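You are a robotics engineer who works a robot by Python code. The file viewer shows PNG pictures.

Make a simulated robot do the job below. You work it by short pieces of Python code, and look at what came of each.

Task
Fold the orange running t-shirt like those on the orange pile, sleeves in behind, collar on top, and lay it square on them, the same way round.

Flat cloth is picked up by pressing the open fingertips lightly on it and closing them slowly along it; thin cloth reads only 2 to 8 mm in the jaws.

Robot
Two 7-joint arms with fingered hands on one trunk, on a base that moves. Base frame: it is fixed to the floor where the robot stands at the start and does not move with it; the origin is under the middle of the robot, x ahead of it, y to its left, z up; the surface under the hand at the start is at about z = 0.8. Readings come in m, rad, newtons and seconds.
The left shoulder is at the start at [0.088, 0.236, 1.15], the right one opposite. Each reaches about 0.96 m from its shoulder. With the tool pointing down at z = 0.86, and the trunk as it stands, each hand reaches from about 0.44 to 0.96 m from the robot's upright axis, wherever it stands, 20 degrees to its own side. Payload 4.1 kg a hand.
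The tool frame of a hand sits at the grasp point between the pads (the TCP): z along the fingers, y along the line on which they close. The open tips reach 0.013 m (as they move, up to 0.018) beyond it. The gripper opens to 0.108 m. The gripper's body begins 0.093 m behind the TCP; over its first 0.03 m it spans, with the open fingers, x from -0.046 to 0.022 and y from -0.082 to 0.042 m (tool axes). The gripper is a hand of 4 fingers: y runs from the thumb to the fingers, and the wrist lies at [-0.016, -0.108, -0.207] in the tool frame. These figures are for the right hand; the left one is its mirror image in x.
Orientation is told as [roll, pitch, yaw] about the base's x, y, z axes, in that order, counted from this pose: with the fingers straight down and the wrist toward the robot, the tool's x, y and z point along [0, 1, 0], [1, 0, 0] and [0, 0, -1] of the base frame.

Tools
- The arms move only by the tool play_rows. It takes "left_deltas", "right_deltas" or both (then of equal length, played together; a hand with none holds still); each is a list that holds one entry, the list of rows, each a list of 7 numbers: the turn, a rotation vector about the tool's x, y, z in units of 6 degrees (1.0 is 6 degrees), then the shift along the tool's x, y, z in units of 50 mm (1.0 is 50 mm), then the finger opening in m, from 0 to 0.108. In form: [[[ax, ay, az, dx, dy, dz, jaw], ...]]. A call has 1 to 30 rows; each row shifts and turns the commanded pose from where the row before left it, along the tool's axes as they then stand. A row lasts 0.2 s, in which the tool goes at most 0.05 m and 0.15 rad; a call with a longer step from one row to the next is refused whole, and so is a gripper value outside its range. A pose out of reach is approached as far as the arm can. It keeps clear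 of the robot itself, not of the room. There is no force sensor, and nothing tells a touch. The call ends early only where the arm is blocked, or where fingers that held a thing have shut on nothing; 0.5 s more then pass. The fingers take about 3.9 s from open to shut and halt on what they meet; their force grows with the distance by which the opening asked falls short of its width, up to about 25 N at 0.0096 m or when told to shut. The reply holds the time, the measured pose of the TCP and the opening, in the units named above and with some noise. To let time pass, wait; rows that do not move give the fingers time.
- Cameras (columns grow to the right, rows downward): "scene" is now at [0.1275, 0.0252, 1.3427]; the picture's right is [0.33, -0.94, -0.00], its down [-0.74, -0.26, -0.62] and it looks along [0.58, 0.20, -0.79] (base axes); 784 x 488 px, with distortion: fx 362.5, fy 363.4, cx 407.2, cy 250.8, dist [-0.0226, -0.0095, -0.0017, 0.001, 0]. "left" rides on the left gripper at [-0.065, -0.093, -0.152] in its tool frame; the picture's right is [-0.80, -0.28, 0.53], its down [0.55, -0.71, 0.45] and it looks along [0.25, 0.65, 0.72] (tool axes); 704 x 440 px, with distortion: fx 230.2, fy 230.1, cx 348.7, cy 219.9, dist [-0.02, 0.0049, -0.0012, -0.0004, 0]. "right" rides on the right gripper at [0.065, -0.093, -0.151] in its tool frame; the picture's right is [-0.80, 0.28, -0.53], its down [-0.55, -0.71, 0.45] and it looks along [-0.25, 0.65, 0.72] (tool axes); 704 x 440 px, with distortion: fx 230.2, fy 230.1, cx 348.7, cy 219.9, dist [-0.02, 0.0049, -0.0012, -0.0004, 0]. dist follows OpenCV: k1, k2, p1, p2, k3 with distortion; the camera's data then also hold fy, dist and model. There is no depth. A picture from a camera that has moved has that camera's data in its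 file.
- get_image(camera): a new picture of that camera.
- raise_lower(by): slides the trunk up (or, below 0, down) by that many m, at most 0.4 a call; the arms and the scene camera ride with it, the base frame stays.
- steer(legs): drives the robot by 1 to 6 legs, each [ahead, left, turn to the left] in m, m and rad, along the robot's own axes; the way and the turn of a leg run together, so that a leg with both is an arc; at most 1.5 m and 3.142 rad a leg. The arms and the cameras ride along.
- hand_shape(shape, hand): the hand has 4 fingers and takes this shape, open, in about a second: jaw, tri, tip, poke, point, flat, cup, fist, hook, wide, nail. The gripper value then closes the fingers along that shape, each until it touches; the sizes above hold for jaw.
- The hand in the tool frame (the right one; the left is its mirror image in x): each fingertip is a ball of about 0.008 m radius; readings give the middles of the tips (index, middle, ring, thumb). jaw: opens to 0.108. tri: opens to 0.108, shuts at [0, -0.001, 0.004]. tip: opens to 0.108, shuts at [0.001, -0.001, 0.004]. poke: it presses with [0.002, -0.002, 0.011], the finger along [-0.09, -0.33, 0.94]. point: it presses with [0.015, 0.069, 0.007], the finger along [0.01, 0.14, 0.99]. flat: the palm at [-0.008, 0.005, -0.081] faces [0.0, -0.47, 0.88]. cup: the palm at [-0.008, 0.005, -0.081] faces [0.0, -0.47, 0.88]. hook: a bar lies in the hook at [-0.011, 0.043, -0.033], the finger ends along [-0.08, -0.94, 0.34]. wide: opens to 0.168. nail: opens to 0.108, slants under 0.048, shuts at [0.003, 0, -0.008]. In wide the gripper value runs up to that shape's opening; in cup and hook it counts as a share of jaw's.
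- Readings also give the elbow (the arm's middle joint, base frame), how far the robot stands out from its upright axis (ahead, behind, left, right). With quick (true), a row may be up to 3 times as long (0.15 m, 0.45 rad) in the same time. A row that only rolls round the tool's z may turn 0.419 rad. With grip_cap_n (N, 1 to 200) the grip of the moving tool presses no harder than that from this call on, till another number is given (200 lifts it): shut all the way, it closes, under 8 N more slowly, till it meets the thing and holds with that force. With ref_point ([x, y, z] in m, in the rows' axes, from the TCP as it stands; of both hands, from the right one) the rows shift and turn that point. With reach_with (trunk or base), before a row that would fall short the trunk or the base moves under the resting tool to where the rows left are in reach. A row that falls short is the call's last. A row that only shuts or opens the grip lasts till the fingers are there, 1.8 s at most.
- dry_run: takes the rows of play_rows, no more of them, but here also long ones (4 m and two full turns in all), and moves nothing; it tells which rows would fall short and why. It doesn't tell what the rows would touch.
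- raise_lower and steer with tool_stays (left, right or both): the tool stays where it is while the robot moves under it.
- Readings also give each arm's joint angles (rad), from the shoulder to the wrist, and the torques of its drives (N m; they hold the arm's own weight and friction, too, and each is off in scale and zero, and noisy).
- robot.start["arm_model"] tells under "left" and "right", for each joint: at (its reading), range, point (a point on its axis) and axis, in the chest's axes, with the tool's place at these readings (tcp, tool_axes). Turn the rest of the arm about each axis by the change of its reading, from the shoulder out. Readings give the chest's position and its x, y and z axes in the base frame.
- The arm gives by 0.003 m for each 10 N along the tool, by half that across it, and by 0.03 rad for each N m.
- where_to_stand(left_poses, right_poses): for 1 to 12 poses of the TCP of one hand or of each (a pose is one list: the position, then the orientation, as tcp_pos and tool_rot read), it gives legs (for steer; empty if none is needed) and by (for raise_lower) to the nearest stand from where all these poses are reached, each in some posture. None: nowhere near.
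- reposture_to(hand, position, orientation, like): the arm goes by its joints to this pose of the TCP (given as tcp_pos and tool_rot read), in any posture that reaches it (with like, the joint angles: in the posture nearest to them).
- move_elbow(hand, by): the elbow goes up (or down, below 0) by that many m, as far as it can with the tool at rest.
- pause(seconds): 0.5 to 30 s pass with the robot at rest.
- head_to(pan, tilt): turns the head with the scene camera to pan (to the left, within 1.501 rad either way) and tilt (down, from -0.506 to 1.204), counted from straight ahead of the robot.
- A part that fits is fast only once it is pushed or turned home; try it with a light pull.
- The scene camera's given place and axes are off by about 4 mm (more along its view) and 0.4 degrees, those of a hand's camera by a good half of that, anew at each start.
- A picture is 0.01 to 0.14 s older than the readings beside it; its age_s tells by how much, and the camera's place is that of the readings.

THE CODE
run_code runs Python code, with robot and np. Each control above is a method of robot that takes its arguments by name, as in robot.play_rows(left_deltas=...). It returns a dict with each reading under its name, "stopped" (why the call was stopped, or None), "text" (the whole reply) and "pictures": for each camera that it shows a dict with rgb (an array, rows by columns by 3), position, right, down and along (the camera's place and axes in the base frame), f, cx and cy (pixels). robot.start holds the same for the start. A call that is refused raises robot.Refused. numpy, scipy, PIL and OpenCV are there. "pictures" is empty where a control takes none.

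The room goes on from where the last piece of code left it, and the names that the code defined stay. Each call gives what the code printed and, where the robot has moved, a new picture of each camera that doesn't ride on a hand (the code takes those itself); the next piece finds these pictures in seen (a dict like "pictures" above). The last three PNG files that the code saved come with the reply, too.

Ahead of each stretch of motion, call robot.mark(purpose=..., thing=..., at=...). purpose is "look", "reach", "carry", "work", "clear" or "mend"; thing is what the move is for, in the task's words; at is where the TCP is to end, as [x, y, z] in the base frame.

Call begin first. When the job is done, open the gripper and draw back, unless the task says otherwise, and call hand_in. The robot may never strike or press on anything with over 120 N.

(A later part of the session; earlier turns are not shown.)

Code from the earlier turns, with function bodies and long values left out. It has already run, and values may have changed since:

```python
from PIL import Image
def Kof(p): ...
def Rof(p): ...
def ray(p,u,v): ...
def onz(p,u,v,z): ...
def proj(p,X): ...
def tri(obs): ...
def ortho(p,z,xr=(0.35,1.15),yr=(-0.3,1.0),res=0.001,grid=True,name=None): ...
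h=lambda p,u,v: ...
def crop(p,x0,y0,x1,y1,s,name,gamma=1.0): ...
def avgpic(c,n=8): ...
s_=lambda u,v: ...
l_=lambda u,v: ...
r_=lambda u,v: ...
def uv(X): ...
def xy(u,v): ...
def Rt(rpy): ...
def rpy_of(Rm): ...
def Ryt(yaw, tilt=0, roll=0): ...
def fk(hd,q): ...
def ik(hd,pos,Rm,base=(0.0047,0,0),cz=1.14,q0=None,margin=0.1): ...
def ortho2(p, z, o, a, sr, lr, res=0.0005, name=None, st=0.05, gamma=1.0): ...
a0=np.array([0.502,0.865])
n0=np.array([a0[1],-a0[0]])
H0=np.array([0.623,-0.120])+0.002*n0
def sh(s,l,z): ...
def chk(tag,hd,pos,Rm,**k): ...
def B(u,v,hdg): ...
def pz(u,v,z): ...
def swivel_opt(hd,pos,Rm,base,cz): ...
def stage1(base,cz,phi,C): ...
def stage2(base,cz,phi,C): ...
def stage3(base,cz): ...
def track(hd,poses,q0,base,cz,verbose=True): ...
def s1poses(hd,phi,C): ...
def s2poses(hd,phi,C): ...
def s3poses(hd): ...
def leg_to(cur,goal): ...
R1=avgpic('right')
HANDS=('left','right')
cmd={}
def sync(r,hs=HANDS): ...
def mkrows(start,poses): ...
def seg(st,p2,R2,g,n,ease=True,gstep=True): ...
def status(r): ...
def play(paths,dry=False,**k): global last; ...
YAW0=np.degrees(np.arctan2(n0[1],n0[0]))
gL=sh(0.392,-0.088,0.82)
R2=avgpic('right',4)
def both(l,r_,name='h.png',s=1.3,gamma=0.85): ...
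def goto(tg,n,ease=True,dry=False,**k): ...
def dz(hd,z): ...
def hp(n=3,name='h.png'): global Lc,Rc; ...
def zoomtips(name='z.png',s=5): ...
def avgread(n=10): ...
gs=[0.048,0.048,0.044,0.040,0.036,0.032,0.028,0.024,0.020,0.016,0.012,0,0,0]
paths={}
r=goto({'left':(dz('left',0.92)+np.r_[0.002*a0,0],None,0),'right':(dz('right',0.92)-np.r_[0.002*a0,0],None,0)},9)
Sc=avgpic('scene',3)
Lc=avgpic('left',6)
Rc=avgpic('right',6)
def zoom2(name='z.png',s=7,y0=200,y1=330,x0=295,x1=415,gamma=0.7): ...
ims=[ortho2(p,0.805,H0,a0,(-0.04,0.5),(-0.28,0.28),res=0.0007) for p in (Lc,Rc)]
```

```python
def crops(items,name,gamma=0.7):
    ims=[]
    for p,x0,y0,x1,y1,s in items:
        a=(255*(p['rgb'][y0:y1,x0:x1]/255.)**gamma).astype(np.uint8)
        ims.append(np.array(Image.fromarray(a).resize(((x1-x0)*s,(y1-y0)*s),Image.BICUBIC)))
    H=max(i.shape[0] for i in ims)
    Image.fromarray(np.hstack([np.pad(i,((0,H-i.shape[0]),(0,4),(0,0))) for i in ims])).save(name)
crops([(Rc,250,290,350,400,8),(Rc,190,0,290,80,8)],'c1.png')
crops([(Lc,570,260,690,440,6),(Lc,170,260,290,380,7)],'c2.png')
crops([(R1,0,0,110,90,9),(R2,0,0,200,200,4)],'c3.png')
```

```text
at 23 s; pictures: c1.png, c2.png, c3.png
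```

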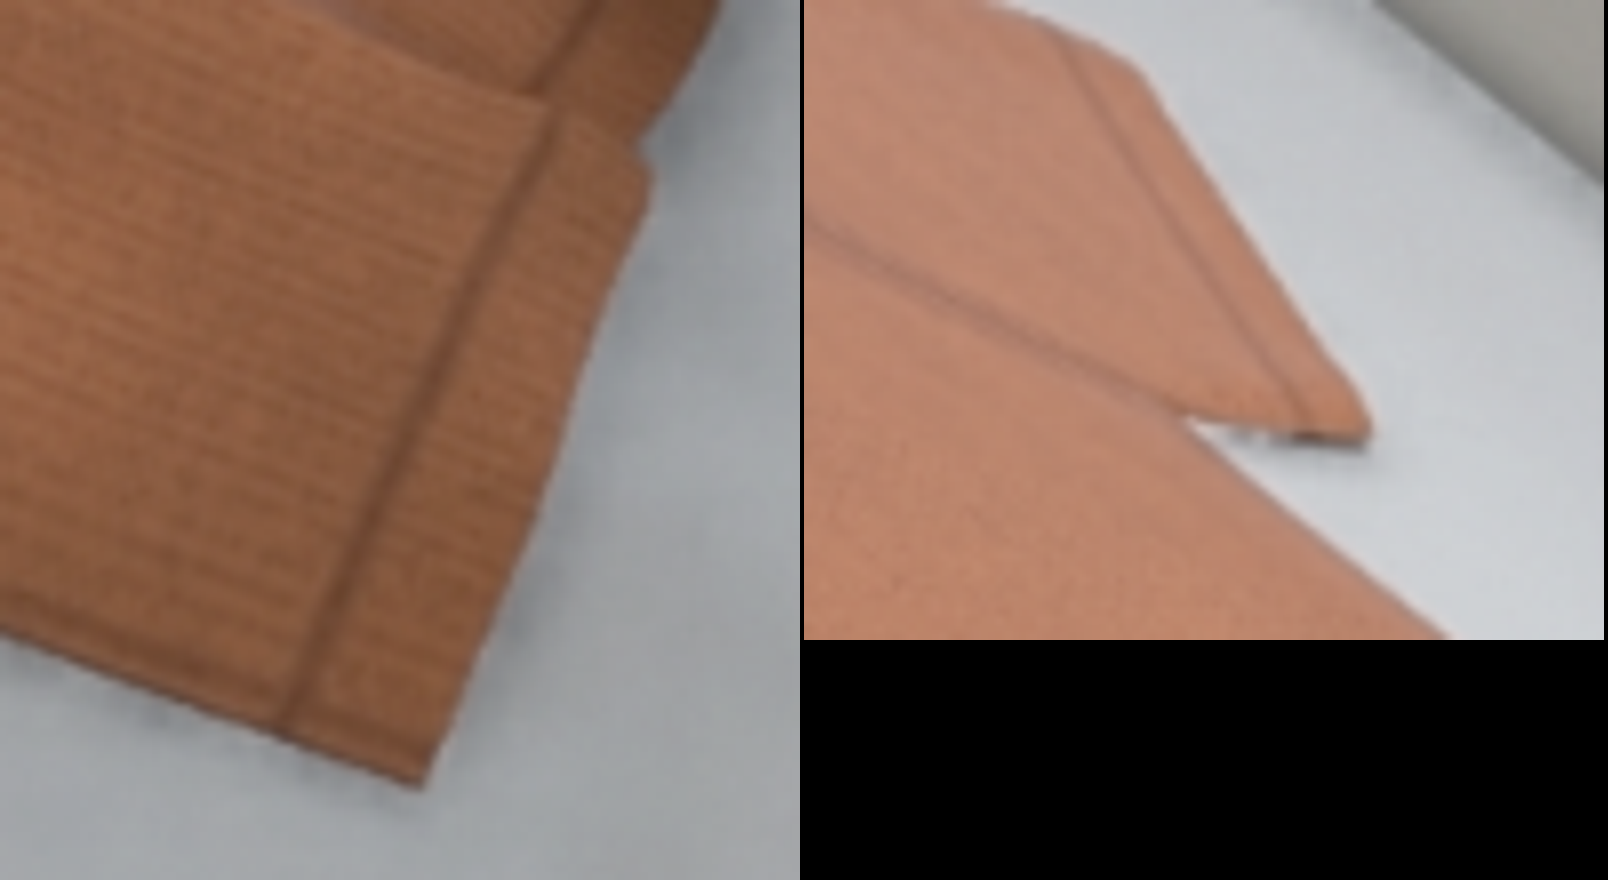

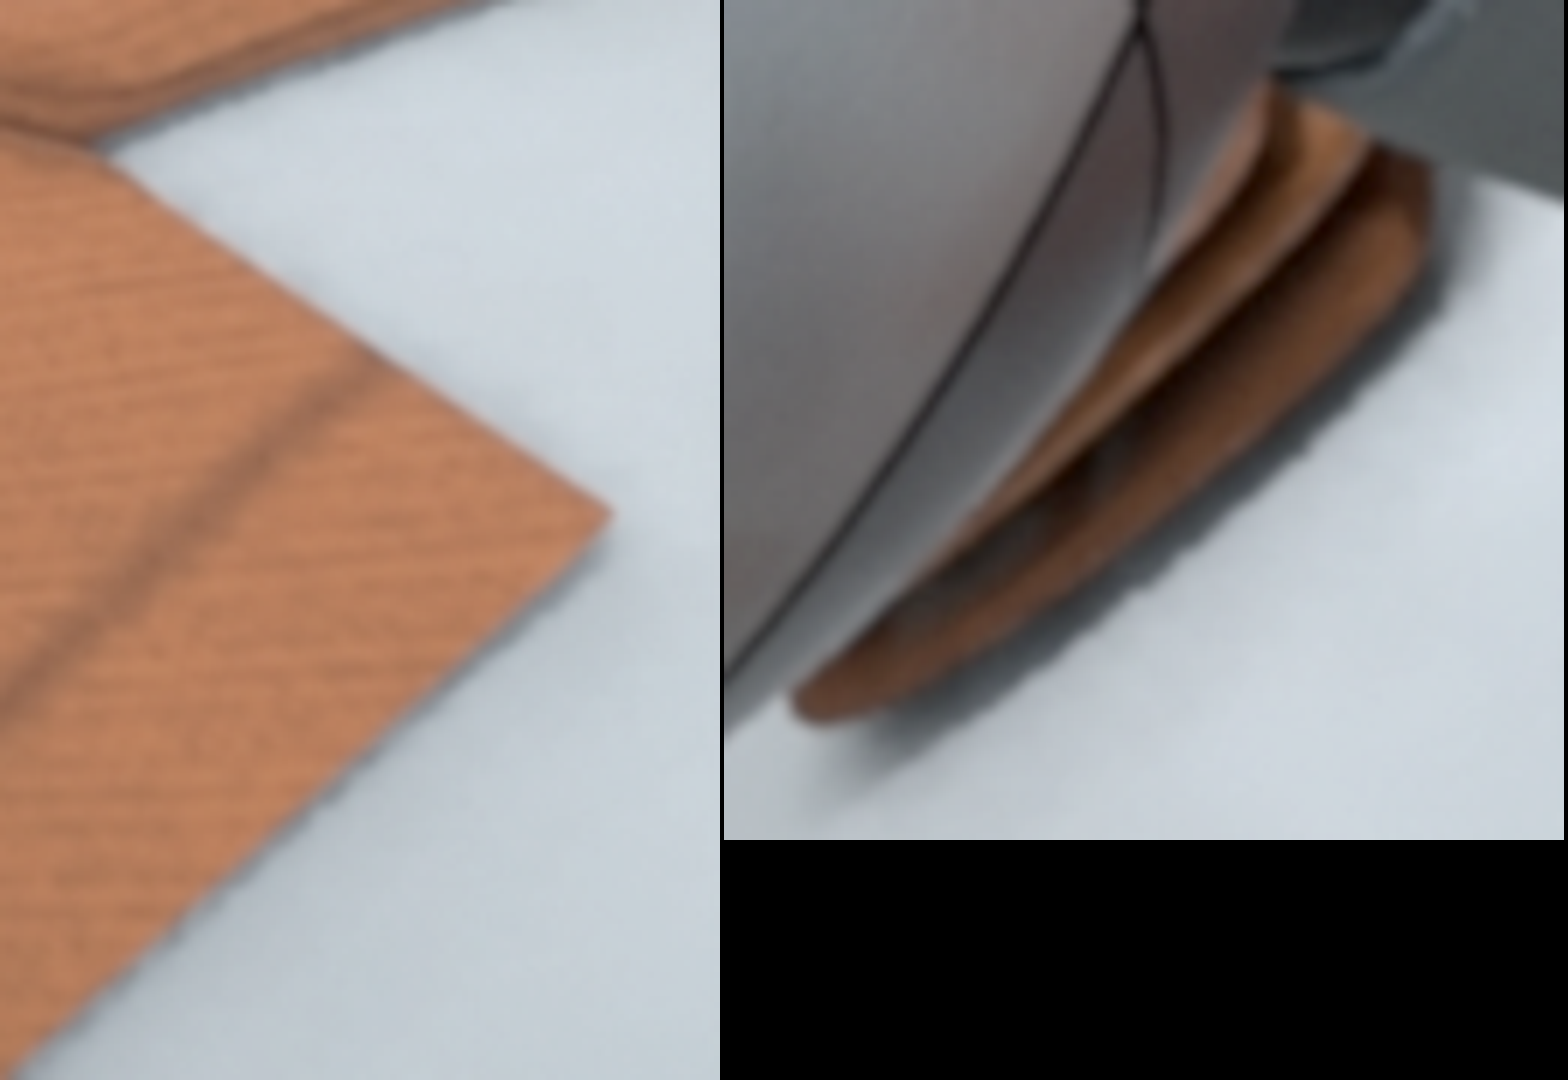

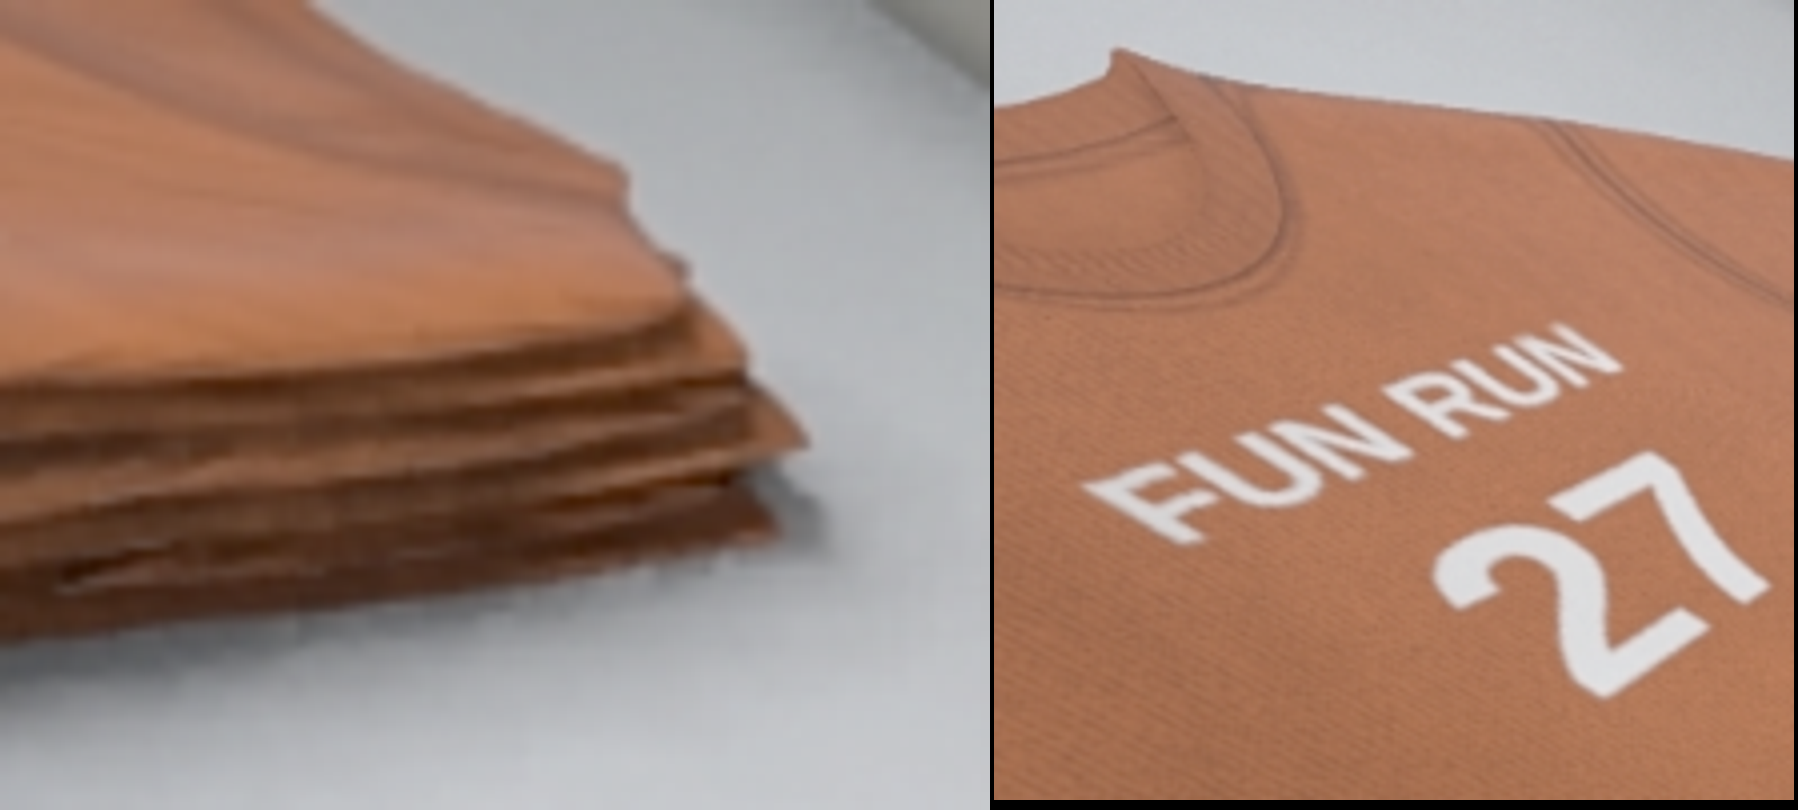

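```python
gR=sh(0.034,-0.100,0.8115)
robot.mark(purpose='mend',thing='orange running t-shirt: pinch the hem anew after it slipped',at=gR.tolist())
st=cmd['right']
p1=seg(st,[gR[0],gR[1],0.838],Ryt(YAW0,2.8),0.062,9)
p2=seg(p1[-1],gR,Ryt(YAW0,2.8),0.062,5)
r=play({'right':p1+p2})
print(r['right_fingertips'])
Ra=avgpic('right',3)
def tilt_for(g): return float(np.degrees(np.arcsin(min(0.0037/(g+0.016),0.14))))
ps=[[gR+np.array([0,0,-0.0005]),Ryt(YAW0,tilt_for(g)),g] for g in (0.058,0.054,0.050,0.046,0.042,0.038,0.034,0.030,0.026)]
r=play({'right':ps})
print(r['right_fingertips'])
Rc=avgpic('right',3)
crops([(Ra,230,190,400,390,5),(Rc,230,190,400,390,5)],'z.png')
```

```text
t 25.9 stopped: None
 left p [0.7445, 0.2627, 0.8487] err mm [-0.2  0.1 -0.3] deg [0.1 0.1 0. ] grip 0.0006 tipz [0.8356, 0.8369, 0.8401, 0.8415]
    q [ 0.48  0.94 -0.88  1.91  0.41 -1.01  0.96] tau [16.5 10.3  7.6  3.1 -1.2  0.8  0.3] elb [-0.2   0.71] 1.072
 right p [0.5553, -0.041, 0.8154] err mm [0.  0.4 3.9] deg [0.5 0.5 0.1] grip 0.0616 tipz [0.8043, 0.8039, 0.8087, 0.8019]
    q [ 0.6   0.52 -1.18  1.89  0.05 -1.52  1.48] tau [12.   5.4  6.9  5.5 -0.4 -0.2 -0. ] elb [-0.14 -0.19] 0.996
[[0.0083, 0.0374, 0.0045], [-0.0102, 0.0377, 0.0049], [-0.0286, 0.0389, 0.0001], [-0.0049, -0.0405, 0.0039]]
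t 28.2 stopped: None
 left p [0.7445, 0.2628, 0.8492] err mm [-0.2  0.2  0.2] deg [0.1 0.1 0. ] grip 0.0006 tipz [0.8361, 0.8374, 0.8406, 0.842]
    q [ 0.48  0.94 -0.87  1.92  0.41 -1.01  0.96] tau [15.5 11.2  7.9  3.8 -1.3  0.7  0.3] elb [-0.2   0.71] 1.072
 right p [0.5552, -0.0413, 0.8121] err mm [-0.1  0.1  1.1] deg [-0.1  0.1  0.1] grip 0.0238 tipz [0.8026, 0.8028, 0.8051, 0.8034]
    q [ 0.59  0.52 -1.22  1.89 -0.01 -1.51  1.52] tau [13.3  4.9  7.   7.8 -1.1 -0.2  0.1] elb [-0.15 -0.19] 0.994
[[0.0081, 0.0155, 0.0028], [-0.0096, 0.0189, 0.003], [-0.0268, 0.0177, 0.0006], [0.0012, -0.007, 0.0001]]
at 28 s; pictures: scene, z.png
```

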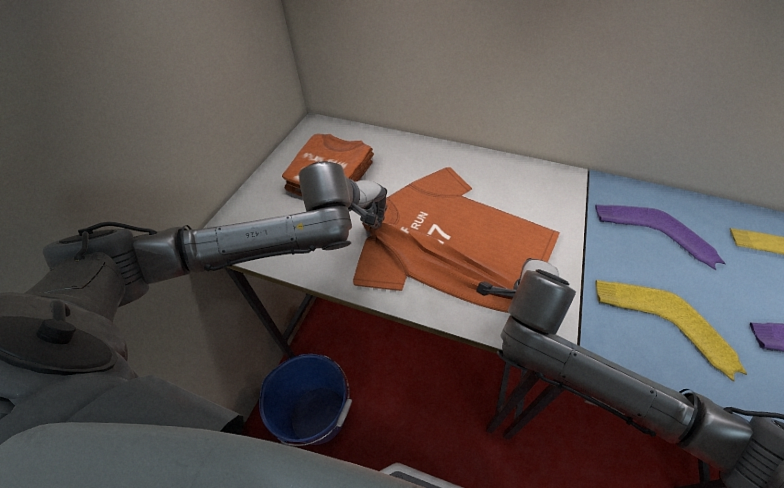

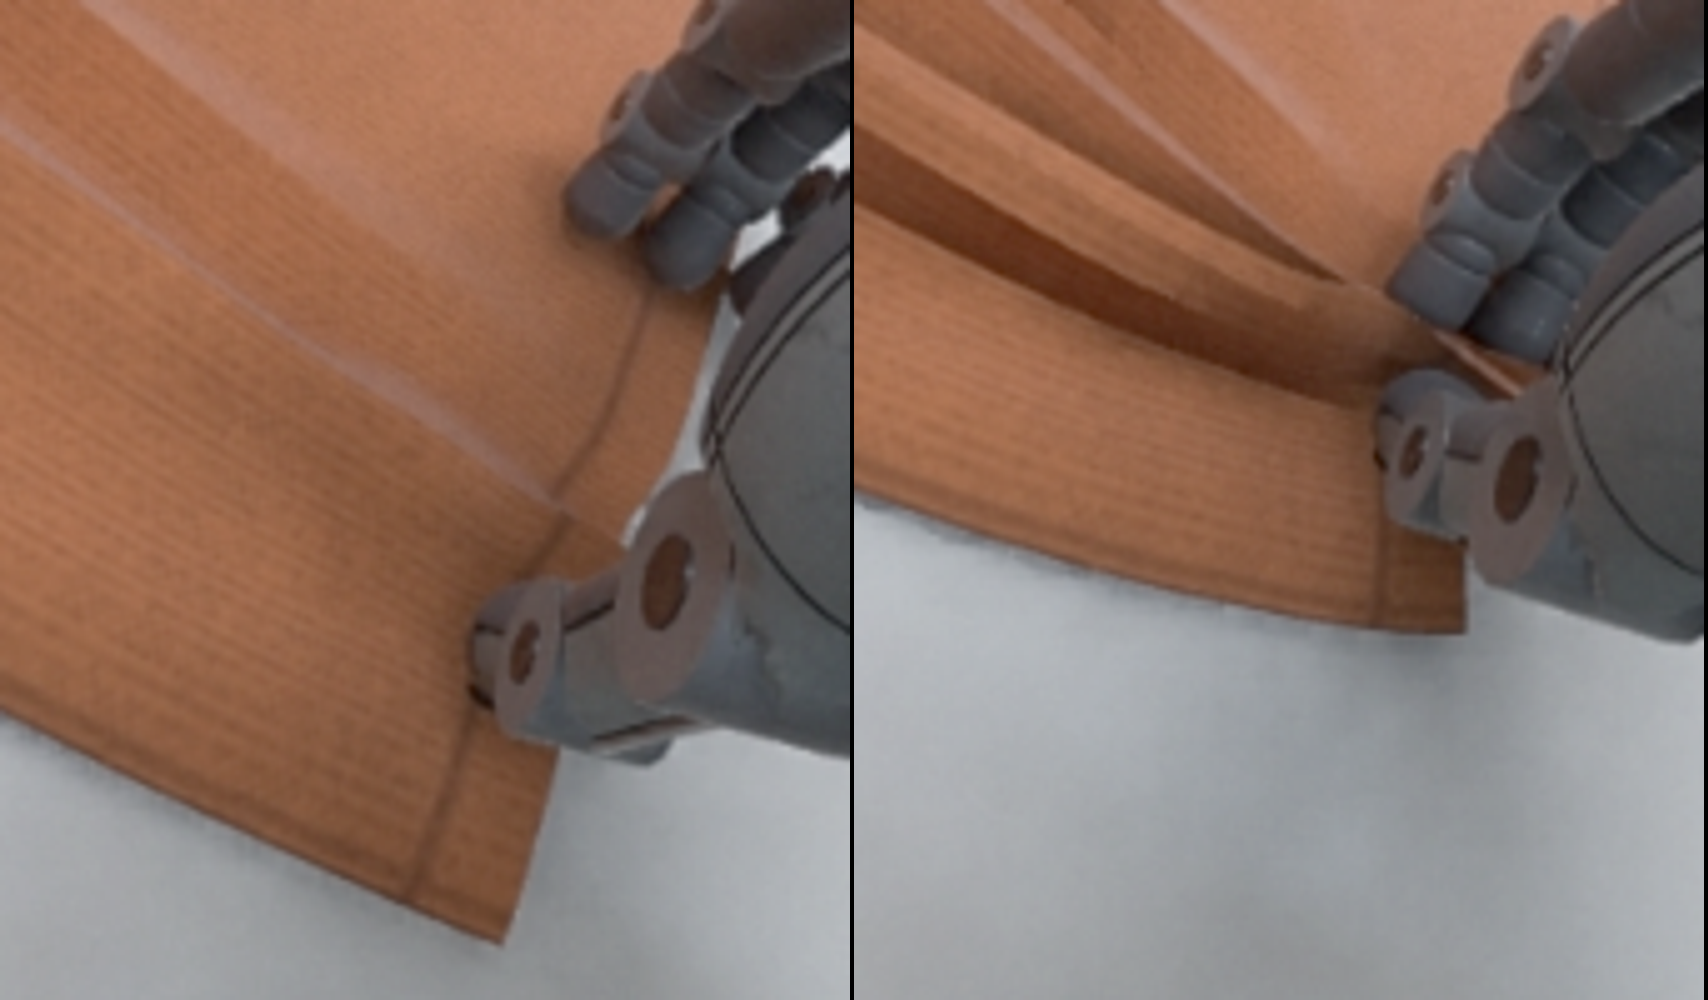

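```python
p=cmd['right'][0]
ps=[[p,Ryt(YAW0,6.0),0.020],[p,Ryt(YAW0,6.5),0.015],[p,Ryt(YAW0,7),0.0],[p,Ryt(YAW0,7),0.0],[p,Ryt(YAW0,7),0.0]]
r=play({'right':ps},grip_cap_n=12)
print(r['right_fingertips'])
Ra=avgpic('right',3)
r=goto({'right':(dz('right',0.849),Ryt(YAW0,4),0)},7)
print(r['left_fingertips'],r['right_fingertips'])
hp(); zoom2()
```

```text
t 29.8 stopped: None
 left p [0.7442, 0.2628, 0.8493] err mm [-0.5  0.2  0.3] deg [0.1 0.1 0. ] grip 0.0006 tipz [0.8362, 0.8375, 0.8407, 0.8421]
    q [ 0.48  0.94 -0.87  1.92  0.41 -1.01  0.96] tau [16.1 10.2  7.8  3.3 -1.3  0.8  0.4] elb [-0.2   0.71] 1.072
 right p [0.5551, -0.0407, 0.8126] err mm [-0.2  0.7  1.6] deg [ 0.3 -0.1  0.1] grip 0.0152 tipz [0.803, 0.8034, 0.8049, 0.8042]
    q [ 0.58  0.52 -1.23  1.89 -0.06 -1.5   1.53] tau [13.1  4.9  7.9  7.3 -1.  -0.1  0. ] elb [-0.15 -0.19] 0.992
[[0.0092, 0.0133, 0.0033], [-0.0091, 0.0148, 0.003], [-0.0268, 0.0112, 0.0009], [0.0017, -0.005, -0.0002]]
t 31.6 stopped: None
 left p [0.7444, 0.2629, 0.8491] err mm [-0.3  0.3  0.1] deg [0.1 0.1 0. ] grip 0.0006 tipz [0.836, 0.8373, 0.8405, 0.8419]
    q [ 0.48  0.94 -0.87  1.92  0.41 -1.01  0.96] tau [15.7 10.7  7.6  3.6 -1.3  0.8  0.3] elb [-0.21  0.71] 1.072
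 right p [0.5554, -0.0414, 0.8494] err mm [ 0.1 -0.   0.4] deg [-0.2 -0.1  0.1] grip 0.0088 tipz [0.8381, 0.8377, 0.8412, 0.8401]
    q [ 0.62  0.53 -1.16  1.97  0.05 -1.59  1.47] tau [16.   5.4  9.2  8.4 -1.6 -0.  -0. ] elb [-0.14 -0.19] 1.002
[[-0.0056, 0.0085, 0.0054], [0.01, 0.0062, 0.004], [0.0276, 0.0024, 0.0007], [-0.0025, 0.001, -0.0008]] [[0.0088, 0.0118, 0.0042], [-0.0109, 0.0117, 0.0046], [-0.0269, 0.0081, 0.0008], [0.0022, -0.0055, 0.0009]]
at 32 s; pictures: scene, h.png, z.png
```

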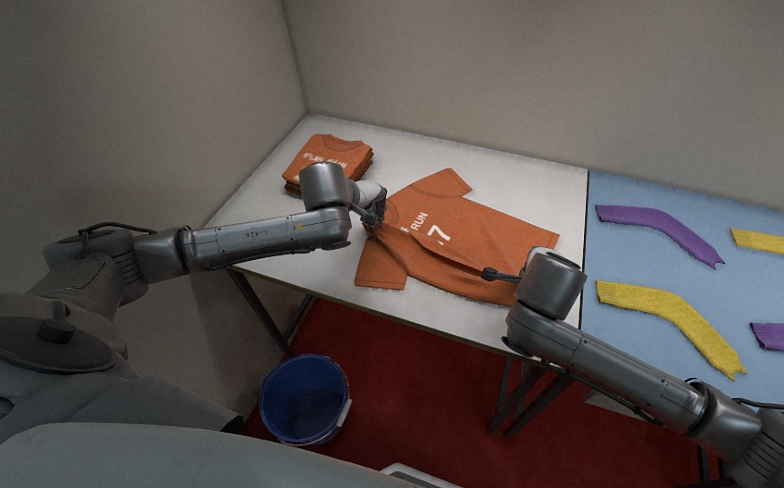

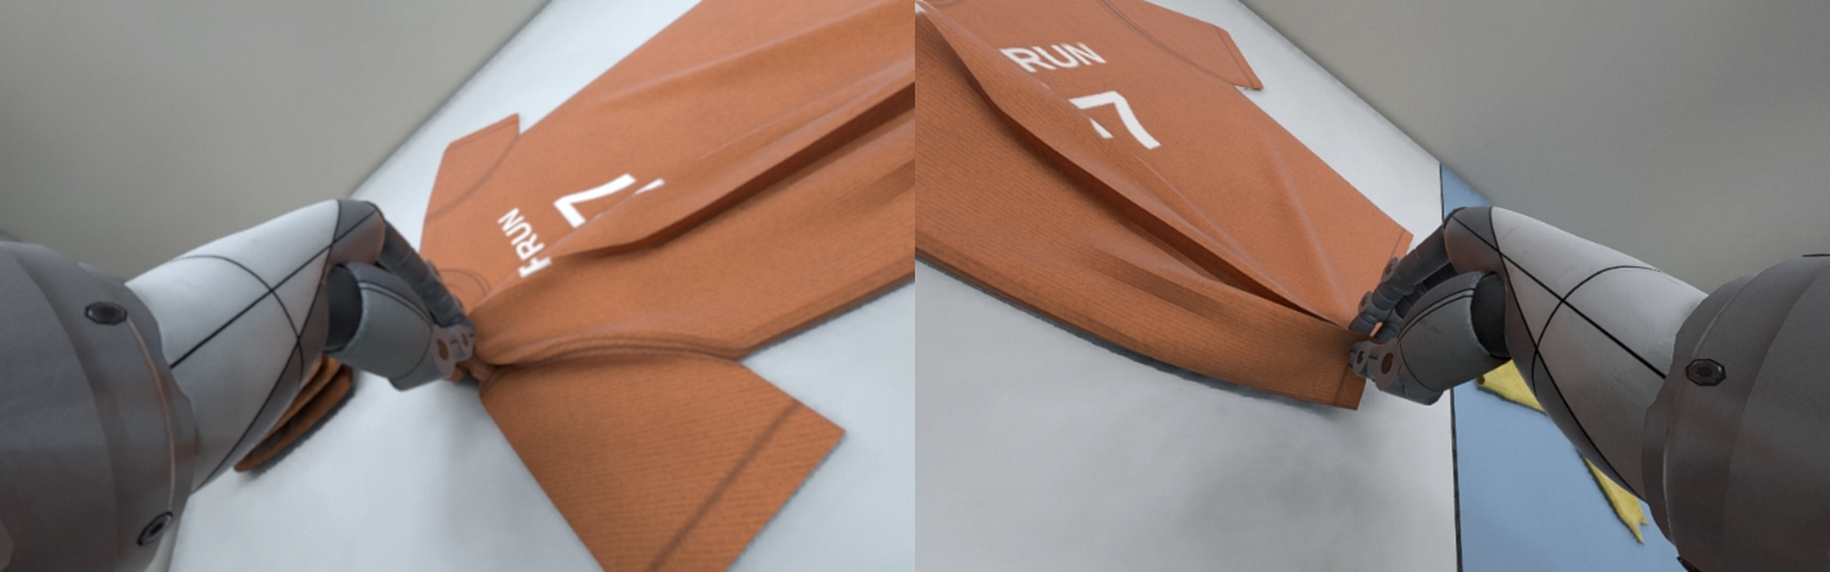

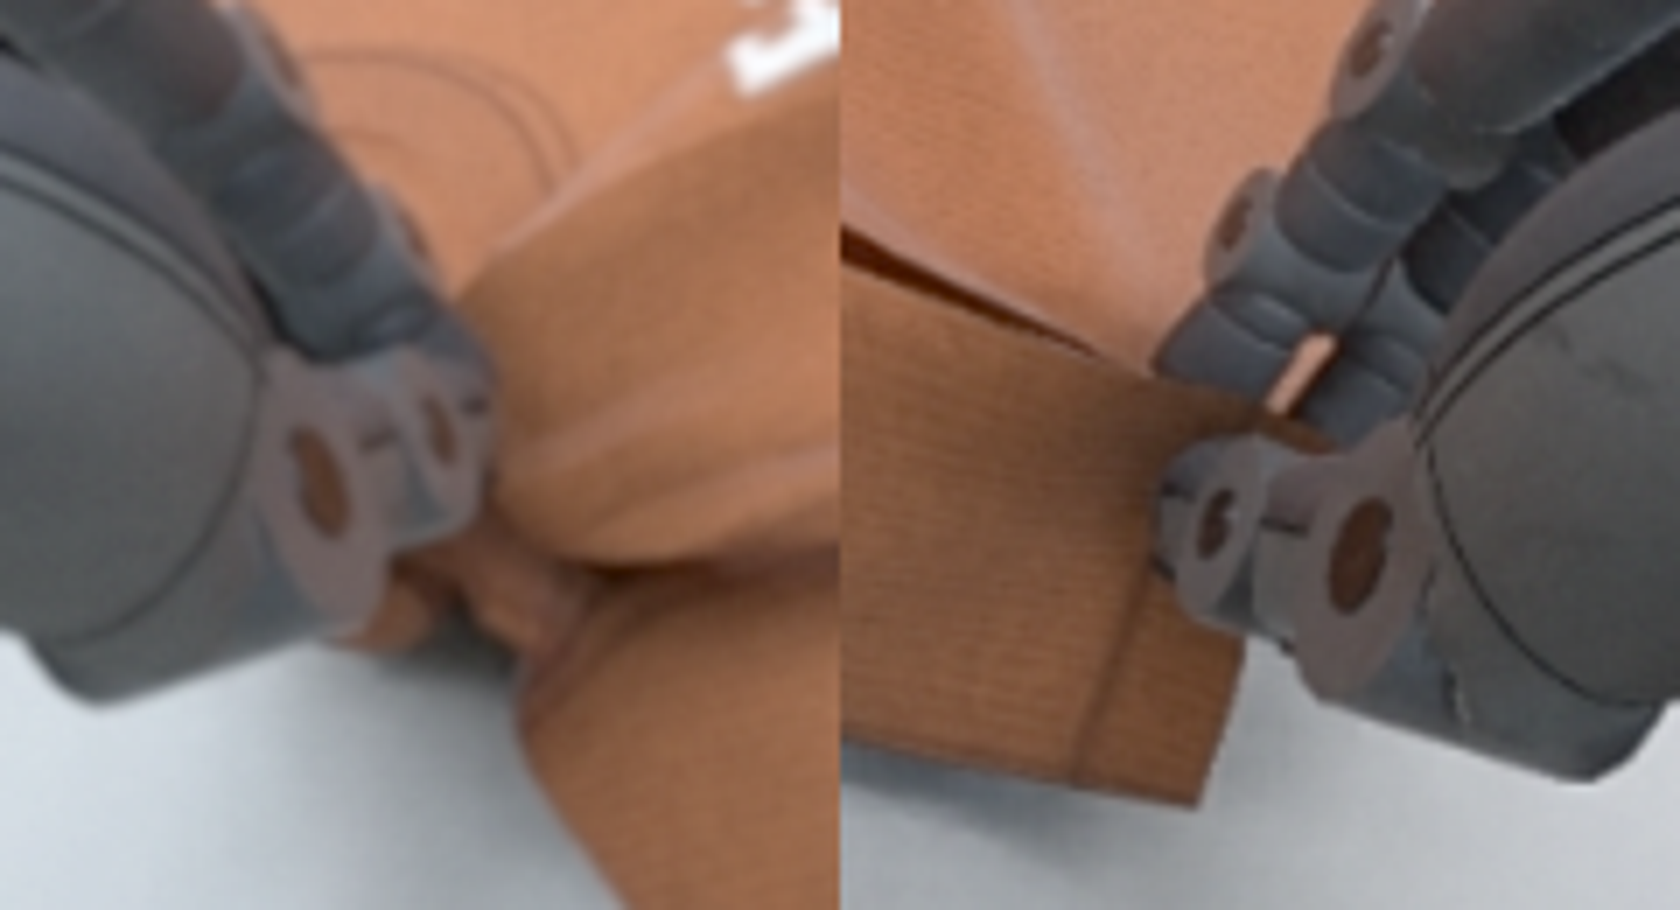

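```python
Sc=avgpic('scene',6)
crops([(Sc,330,170,450,300,8)],'c1.png',0.6)
crops([(Rc,0,0,160,140,7)],'c2.png',0.7)
ims=[ortho2(p,0.805,H0,a0,(-0.04,0.5),(-0.28,0.28),res=0.0007) for p in (Lc,Rc)]
Image.fromarray(np.hstack(ims)).save('c3.png')
```

```text
at 32 s; pictures: c1.png, c2.png, c3.png
```

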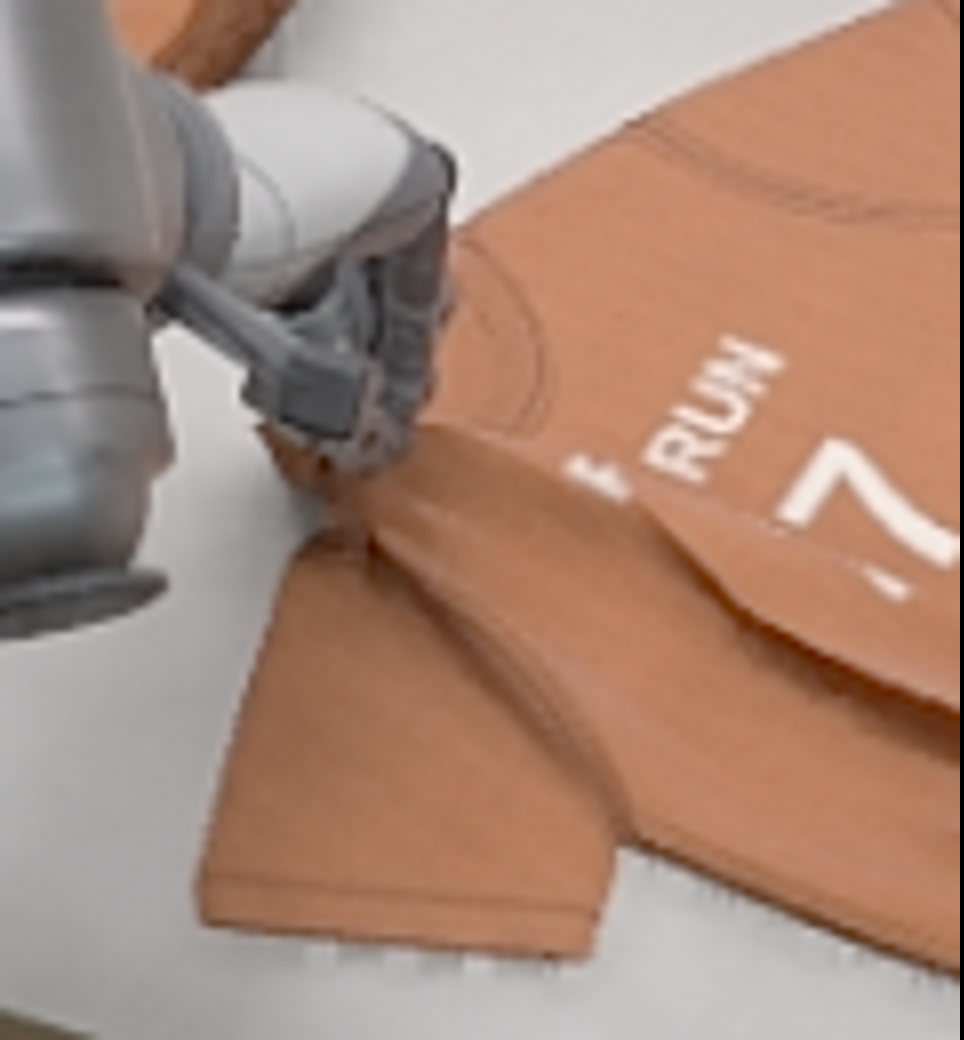

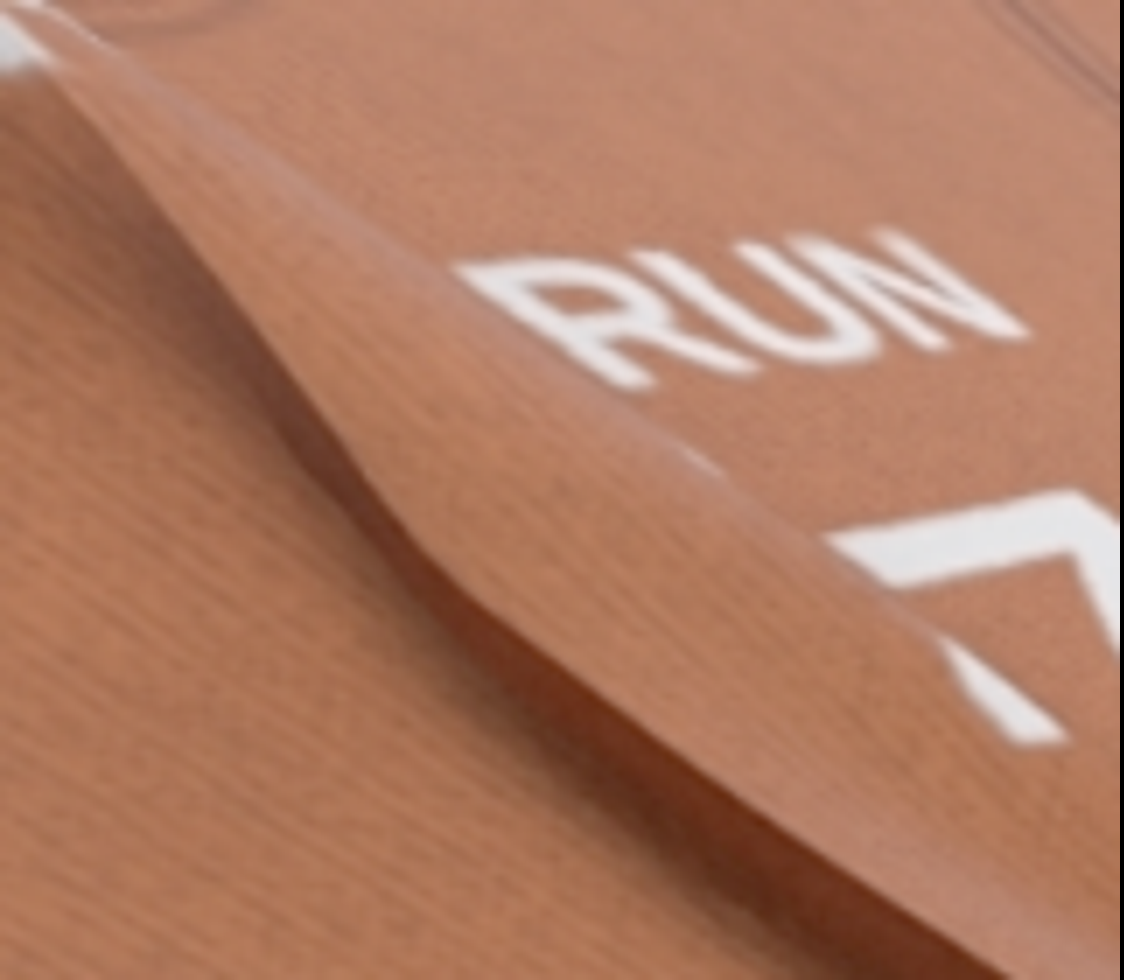

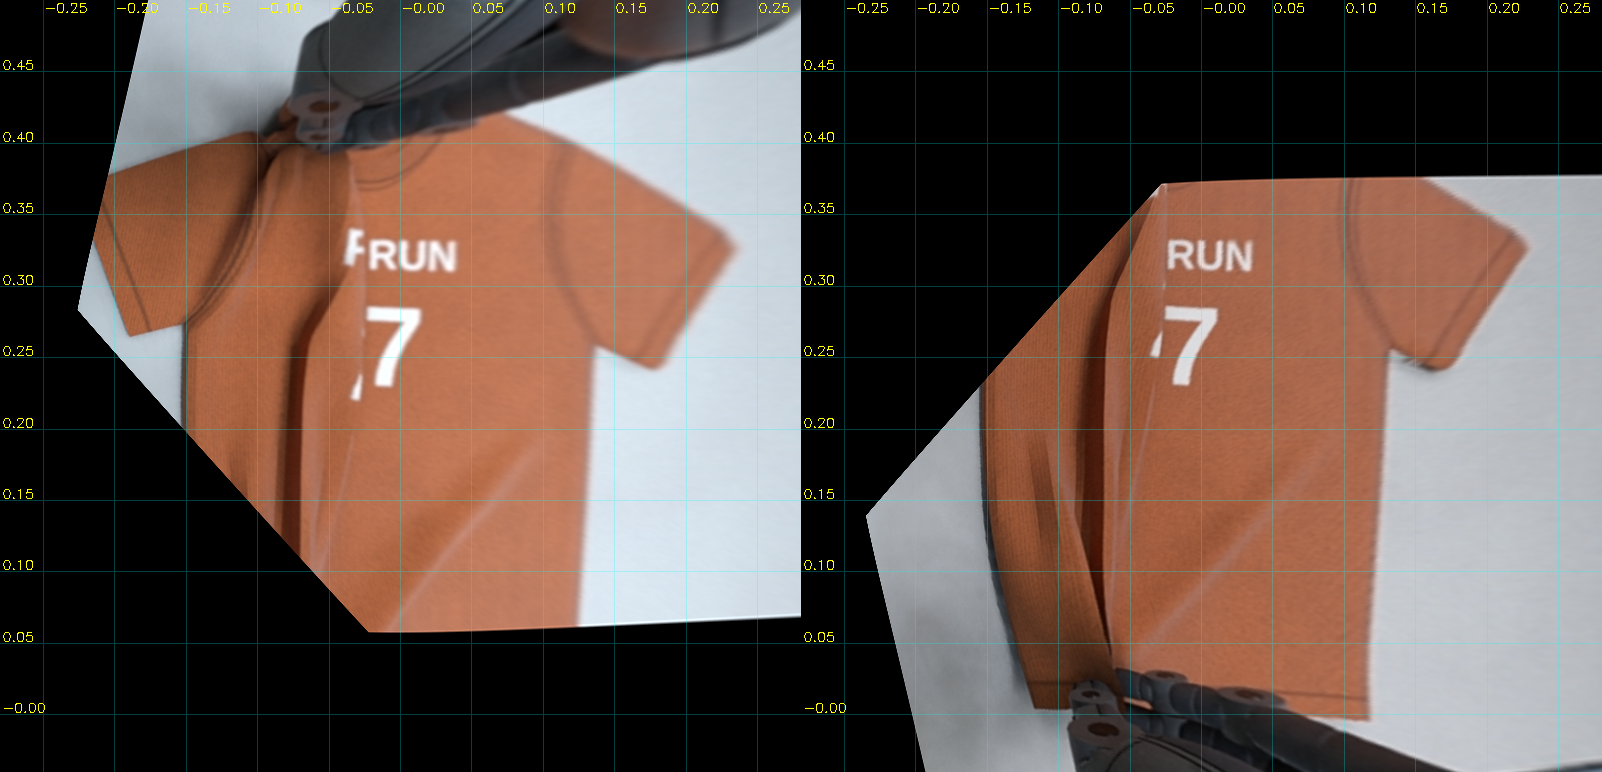

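```python
robot.mark(purpose='mend',thing='orange running t-shirt: pinch the shoulder deeper',at=sh(0.385,-0.09,0.813).tolist())
r=goto({'left':(sh(0.388,-0.090,0.843),Ryt(YAW0,3),0.052)},10,grip_cap_n=12)
hp(); zoom2(y0=180,y1=370,x0=290,x1=460,s=5)
Sc=avgpic('scene',6)
crops([(Sc,330,170,450,300,8)],'c1.png',0.6)
```

```text
t 34.5 stopped: None
 left p [0.741, 0.2601, 0.8429] err mm [-0.7  0.3 -0.1] deg [ 0.3  0.3 -0.2] grip 0.0516 tipz [0.831, 0.8323, 0.8368, 0.831]
    q [ 0.47  0.93 -0.88  1.91  0.38 -1.01  0.97] tau [16.  10.6  7.5  3.5 -1.2  0.8  0.3] elb [-0.21  0.71] 1.066
 right p [0.5554, -0.0415, 0.8494] err mm [ 0.1 -0.1  0.4] deg [-0.2 -0.1  0.1] grip 0.007 tipz [0.8387, 0.8377, 0.8415, 0.8401]
    q [ 0.62  0.53 -1.16  1.97  0.05 -1.59  1.47] tau [15.5  4.8  8.9  8.1 -1.6  0.   0. ] elb [-0.14 -0.19] 1.002
at 35 s; pictures: scene, h.png, z.png, c1.png
```

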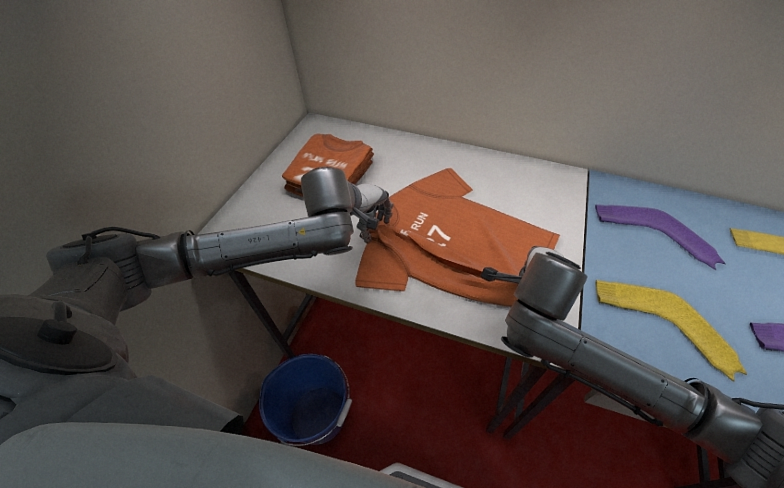

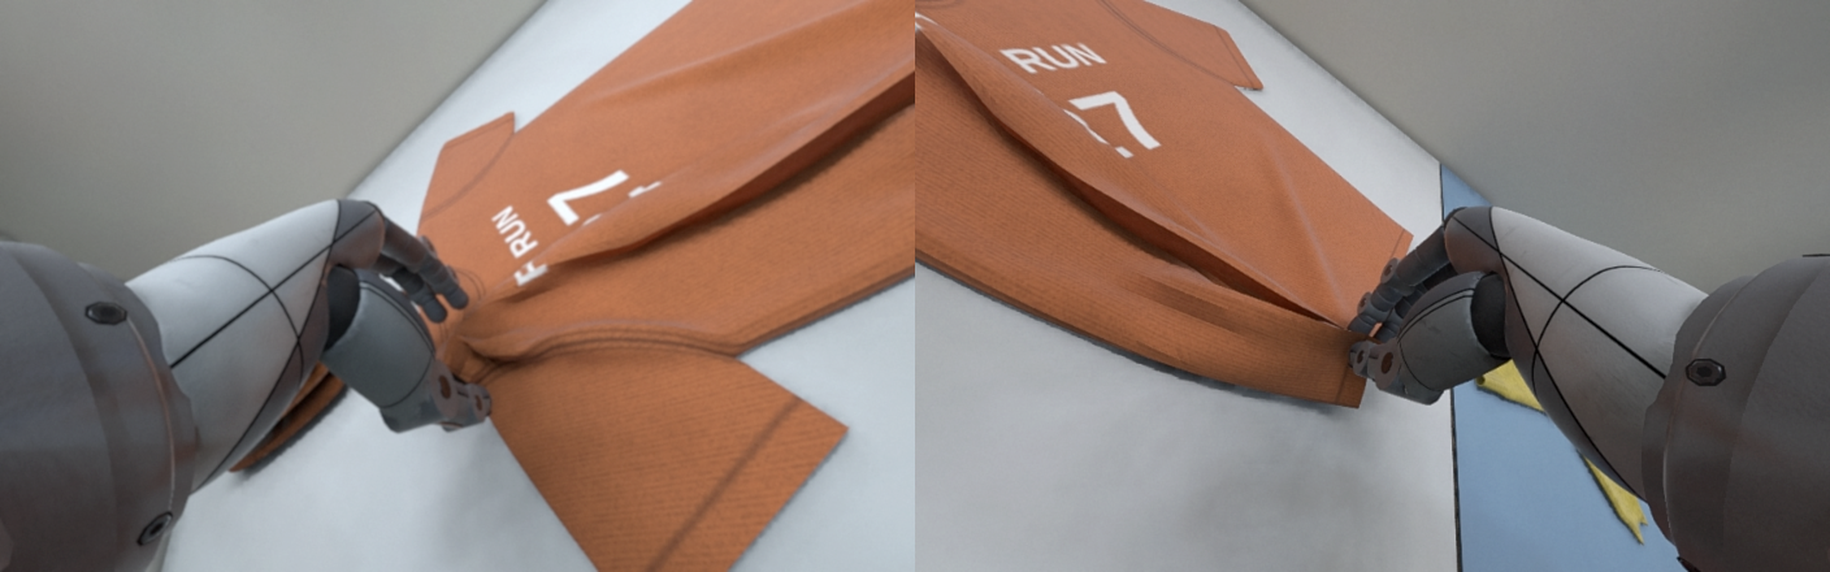

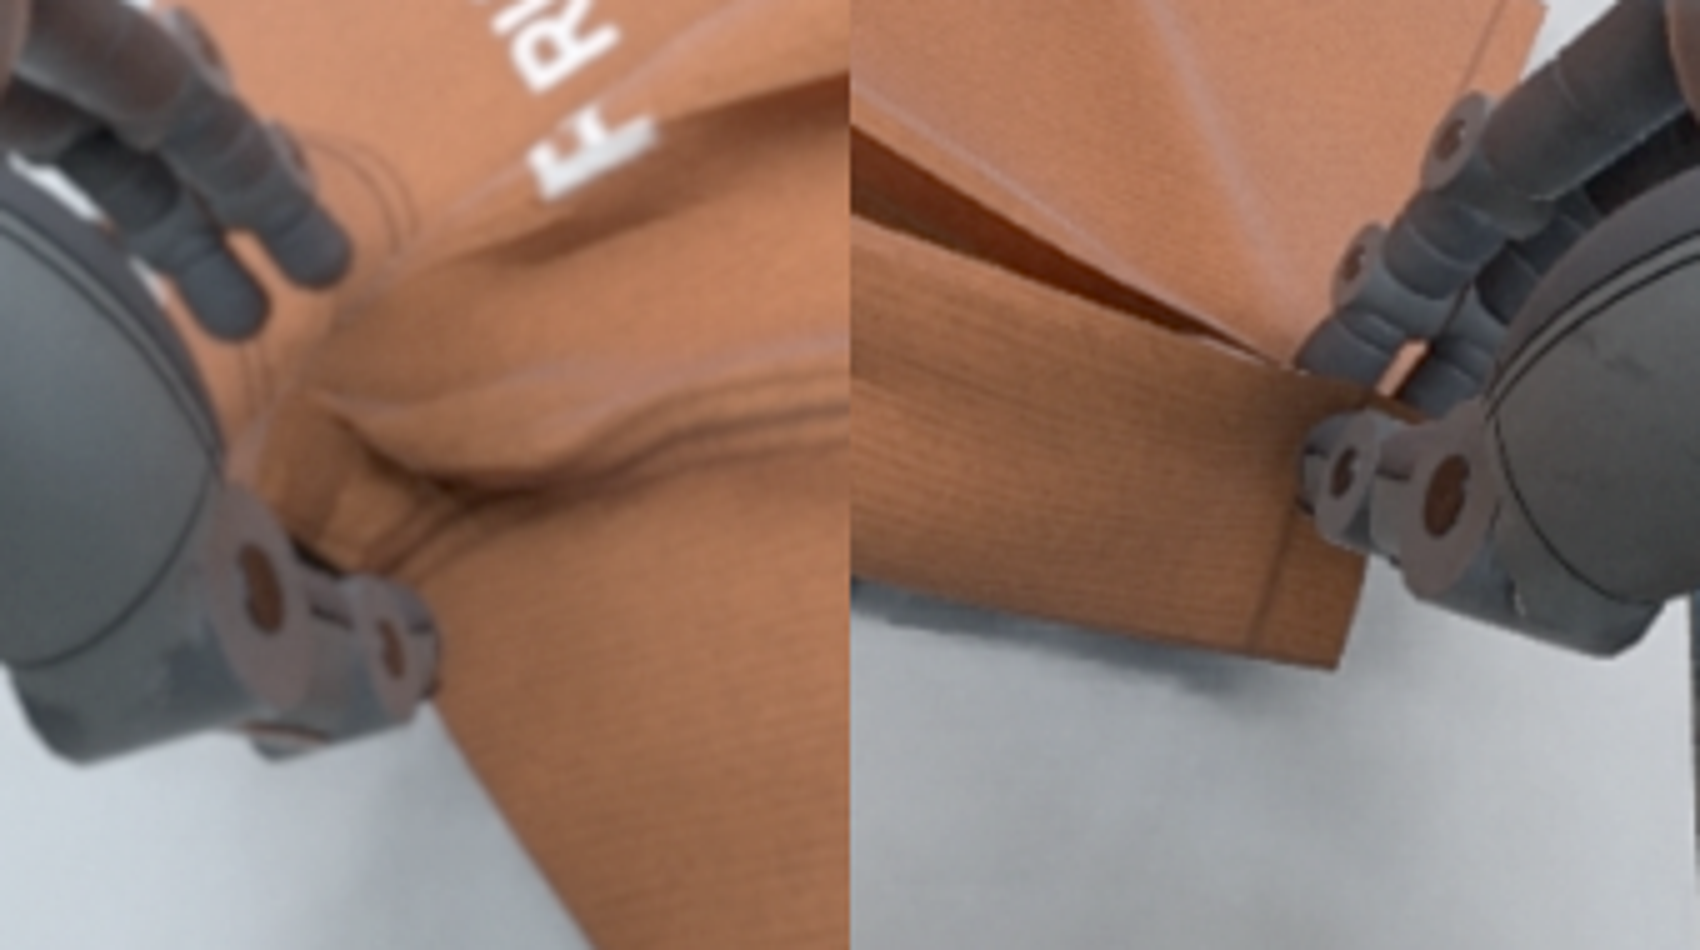

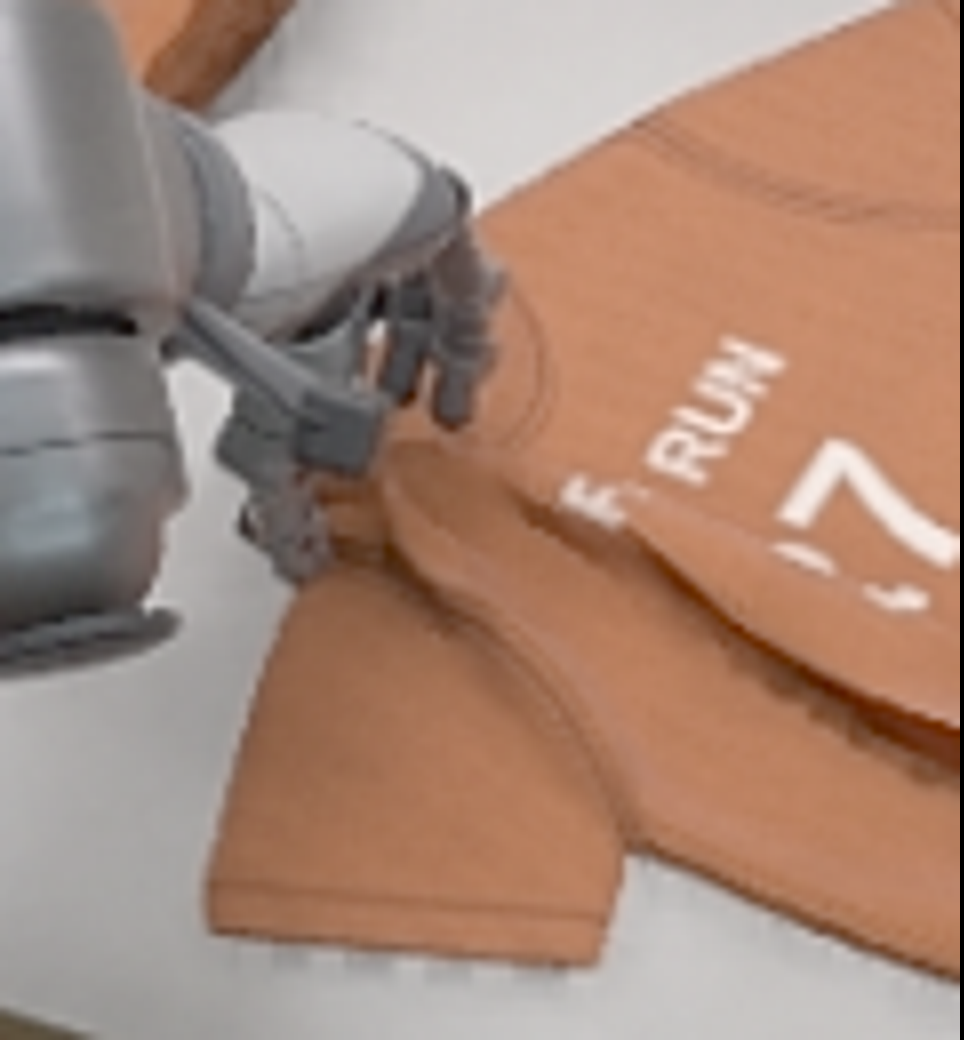

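```python
def shc(X): X=np.array(X); d=X[:2]-H0; return np.array([d@a0,d@n0,X[2]]).round(4)
lz=lambda u,v:(Lc,290+u/5-.5,180+v/5-.5); sz=lambda u,v:(Sc,330+u/8-.5,170+v/8-.5)
for k,o in {'crest':[lz(305,385),sz(383,450)],'Ftop':[lz(540,195),sz(562,507)],'Fbot':[lz(660,135),sz(612,530)],'seam':[lz(440,515),sz(385,555)],'collar':[lz(415,230),sz(540,400)]}.items():
    X,e=tri(o); print(k,shc(X),e)
for k,(a,b) in {'seam at edge':(375,570),'seam2':(460,505),'edge':(440,710),'collar line':(260,400)}.items(): print(k,shc(onz(*lz(a,b),0.806)))
ortho2(Lc,0.812,H0,a0,(0.25,0.47),(-0.2,0.05),res=0.00025,st=0.02,name='c1.png',gamma=0.8);
```

```text
crest [ 0.367 -0.115  0.89 ] [0.0007, 0.0007]
Ftop [ 0.34  -0.065  0.83 ] [0.0003, 0.0003]
Fbot [ 0.318 -0.076  0.841] [0.0005, 0.0005]
seam [ 0.375 -0.109  0.835] [0.0013, 0.0013]
collar [ 0.369 -0.029  0.813] [0.0095, 0.0095]
seam at edge [ 0.402 -0.098  0.806]
seam2 [ 0.382 -0.095  0.806]
edge [ 0.399 -0.125  0.806]
collar line [ 0.414 -0.051  0.806]
at 35 s; pictures: c1.png
```

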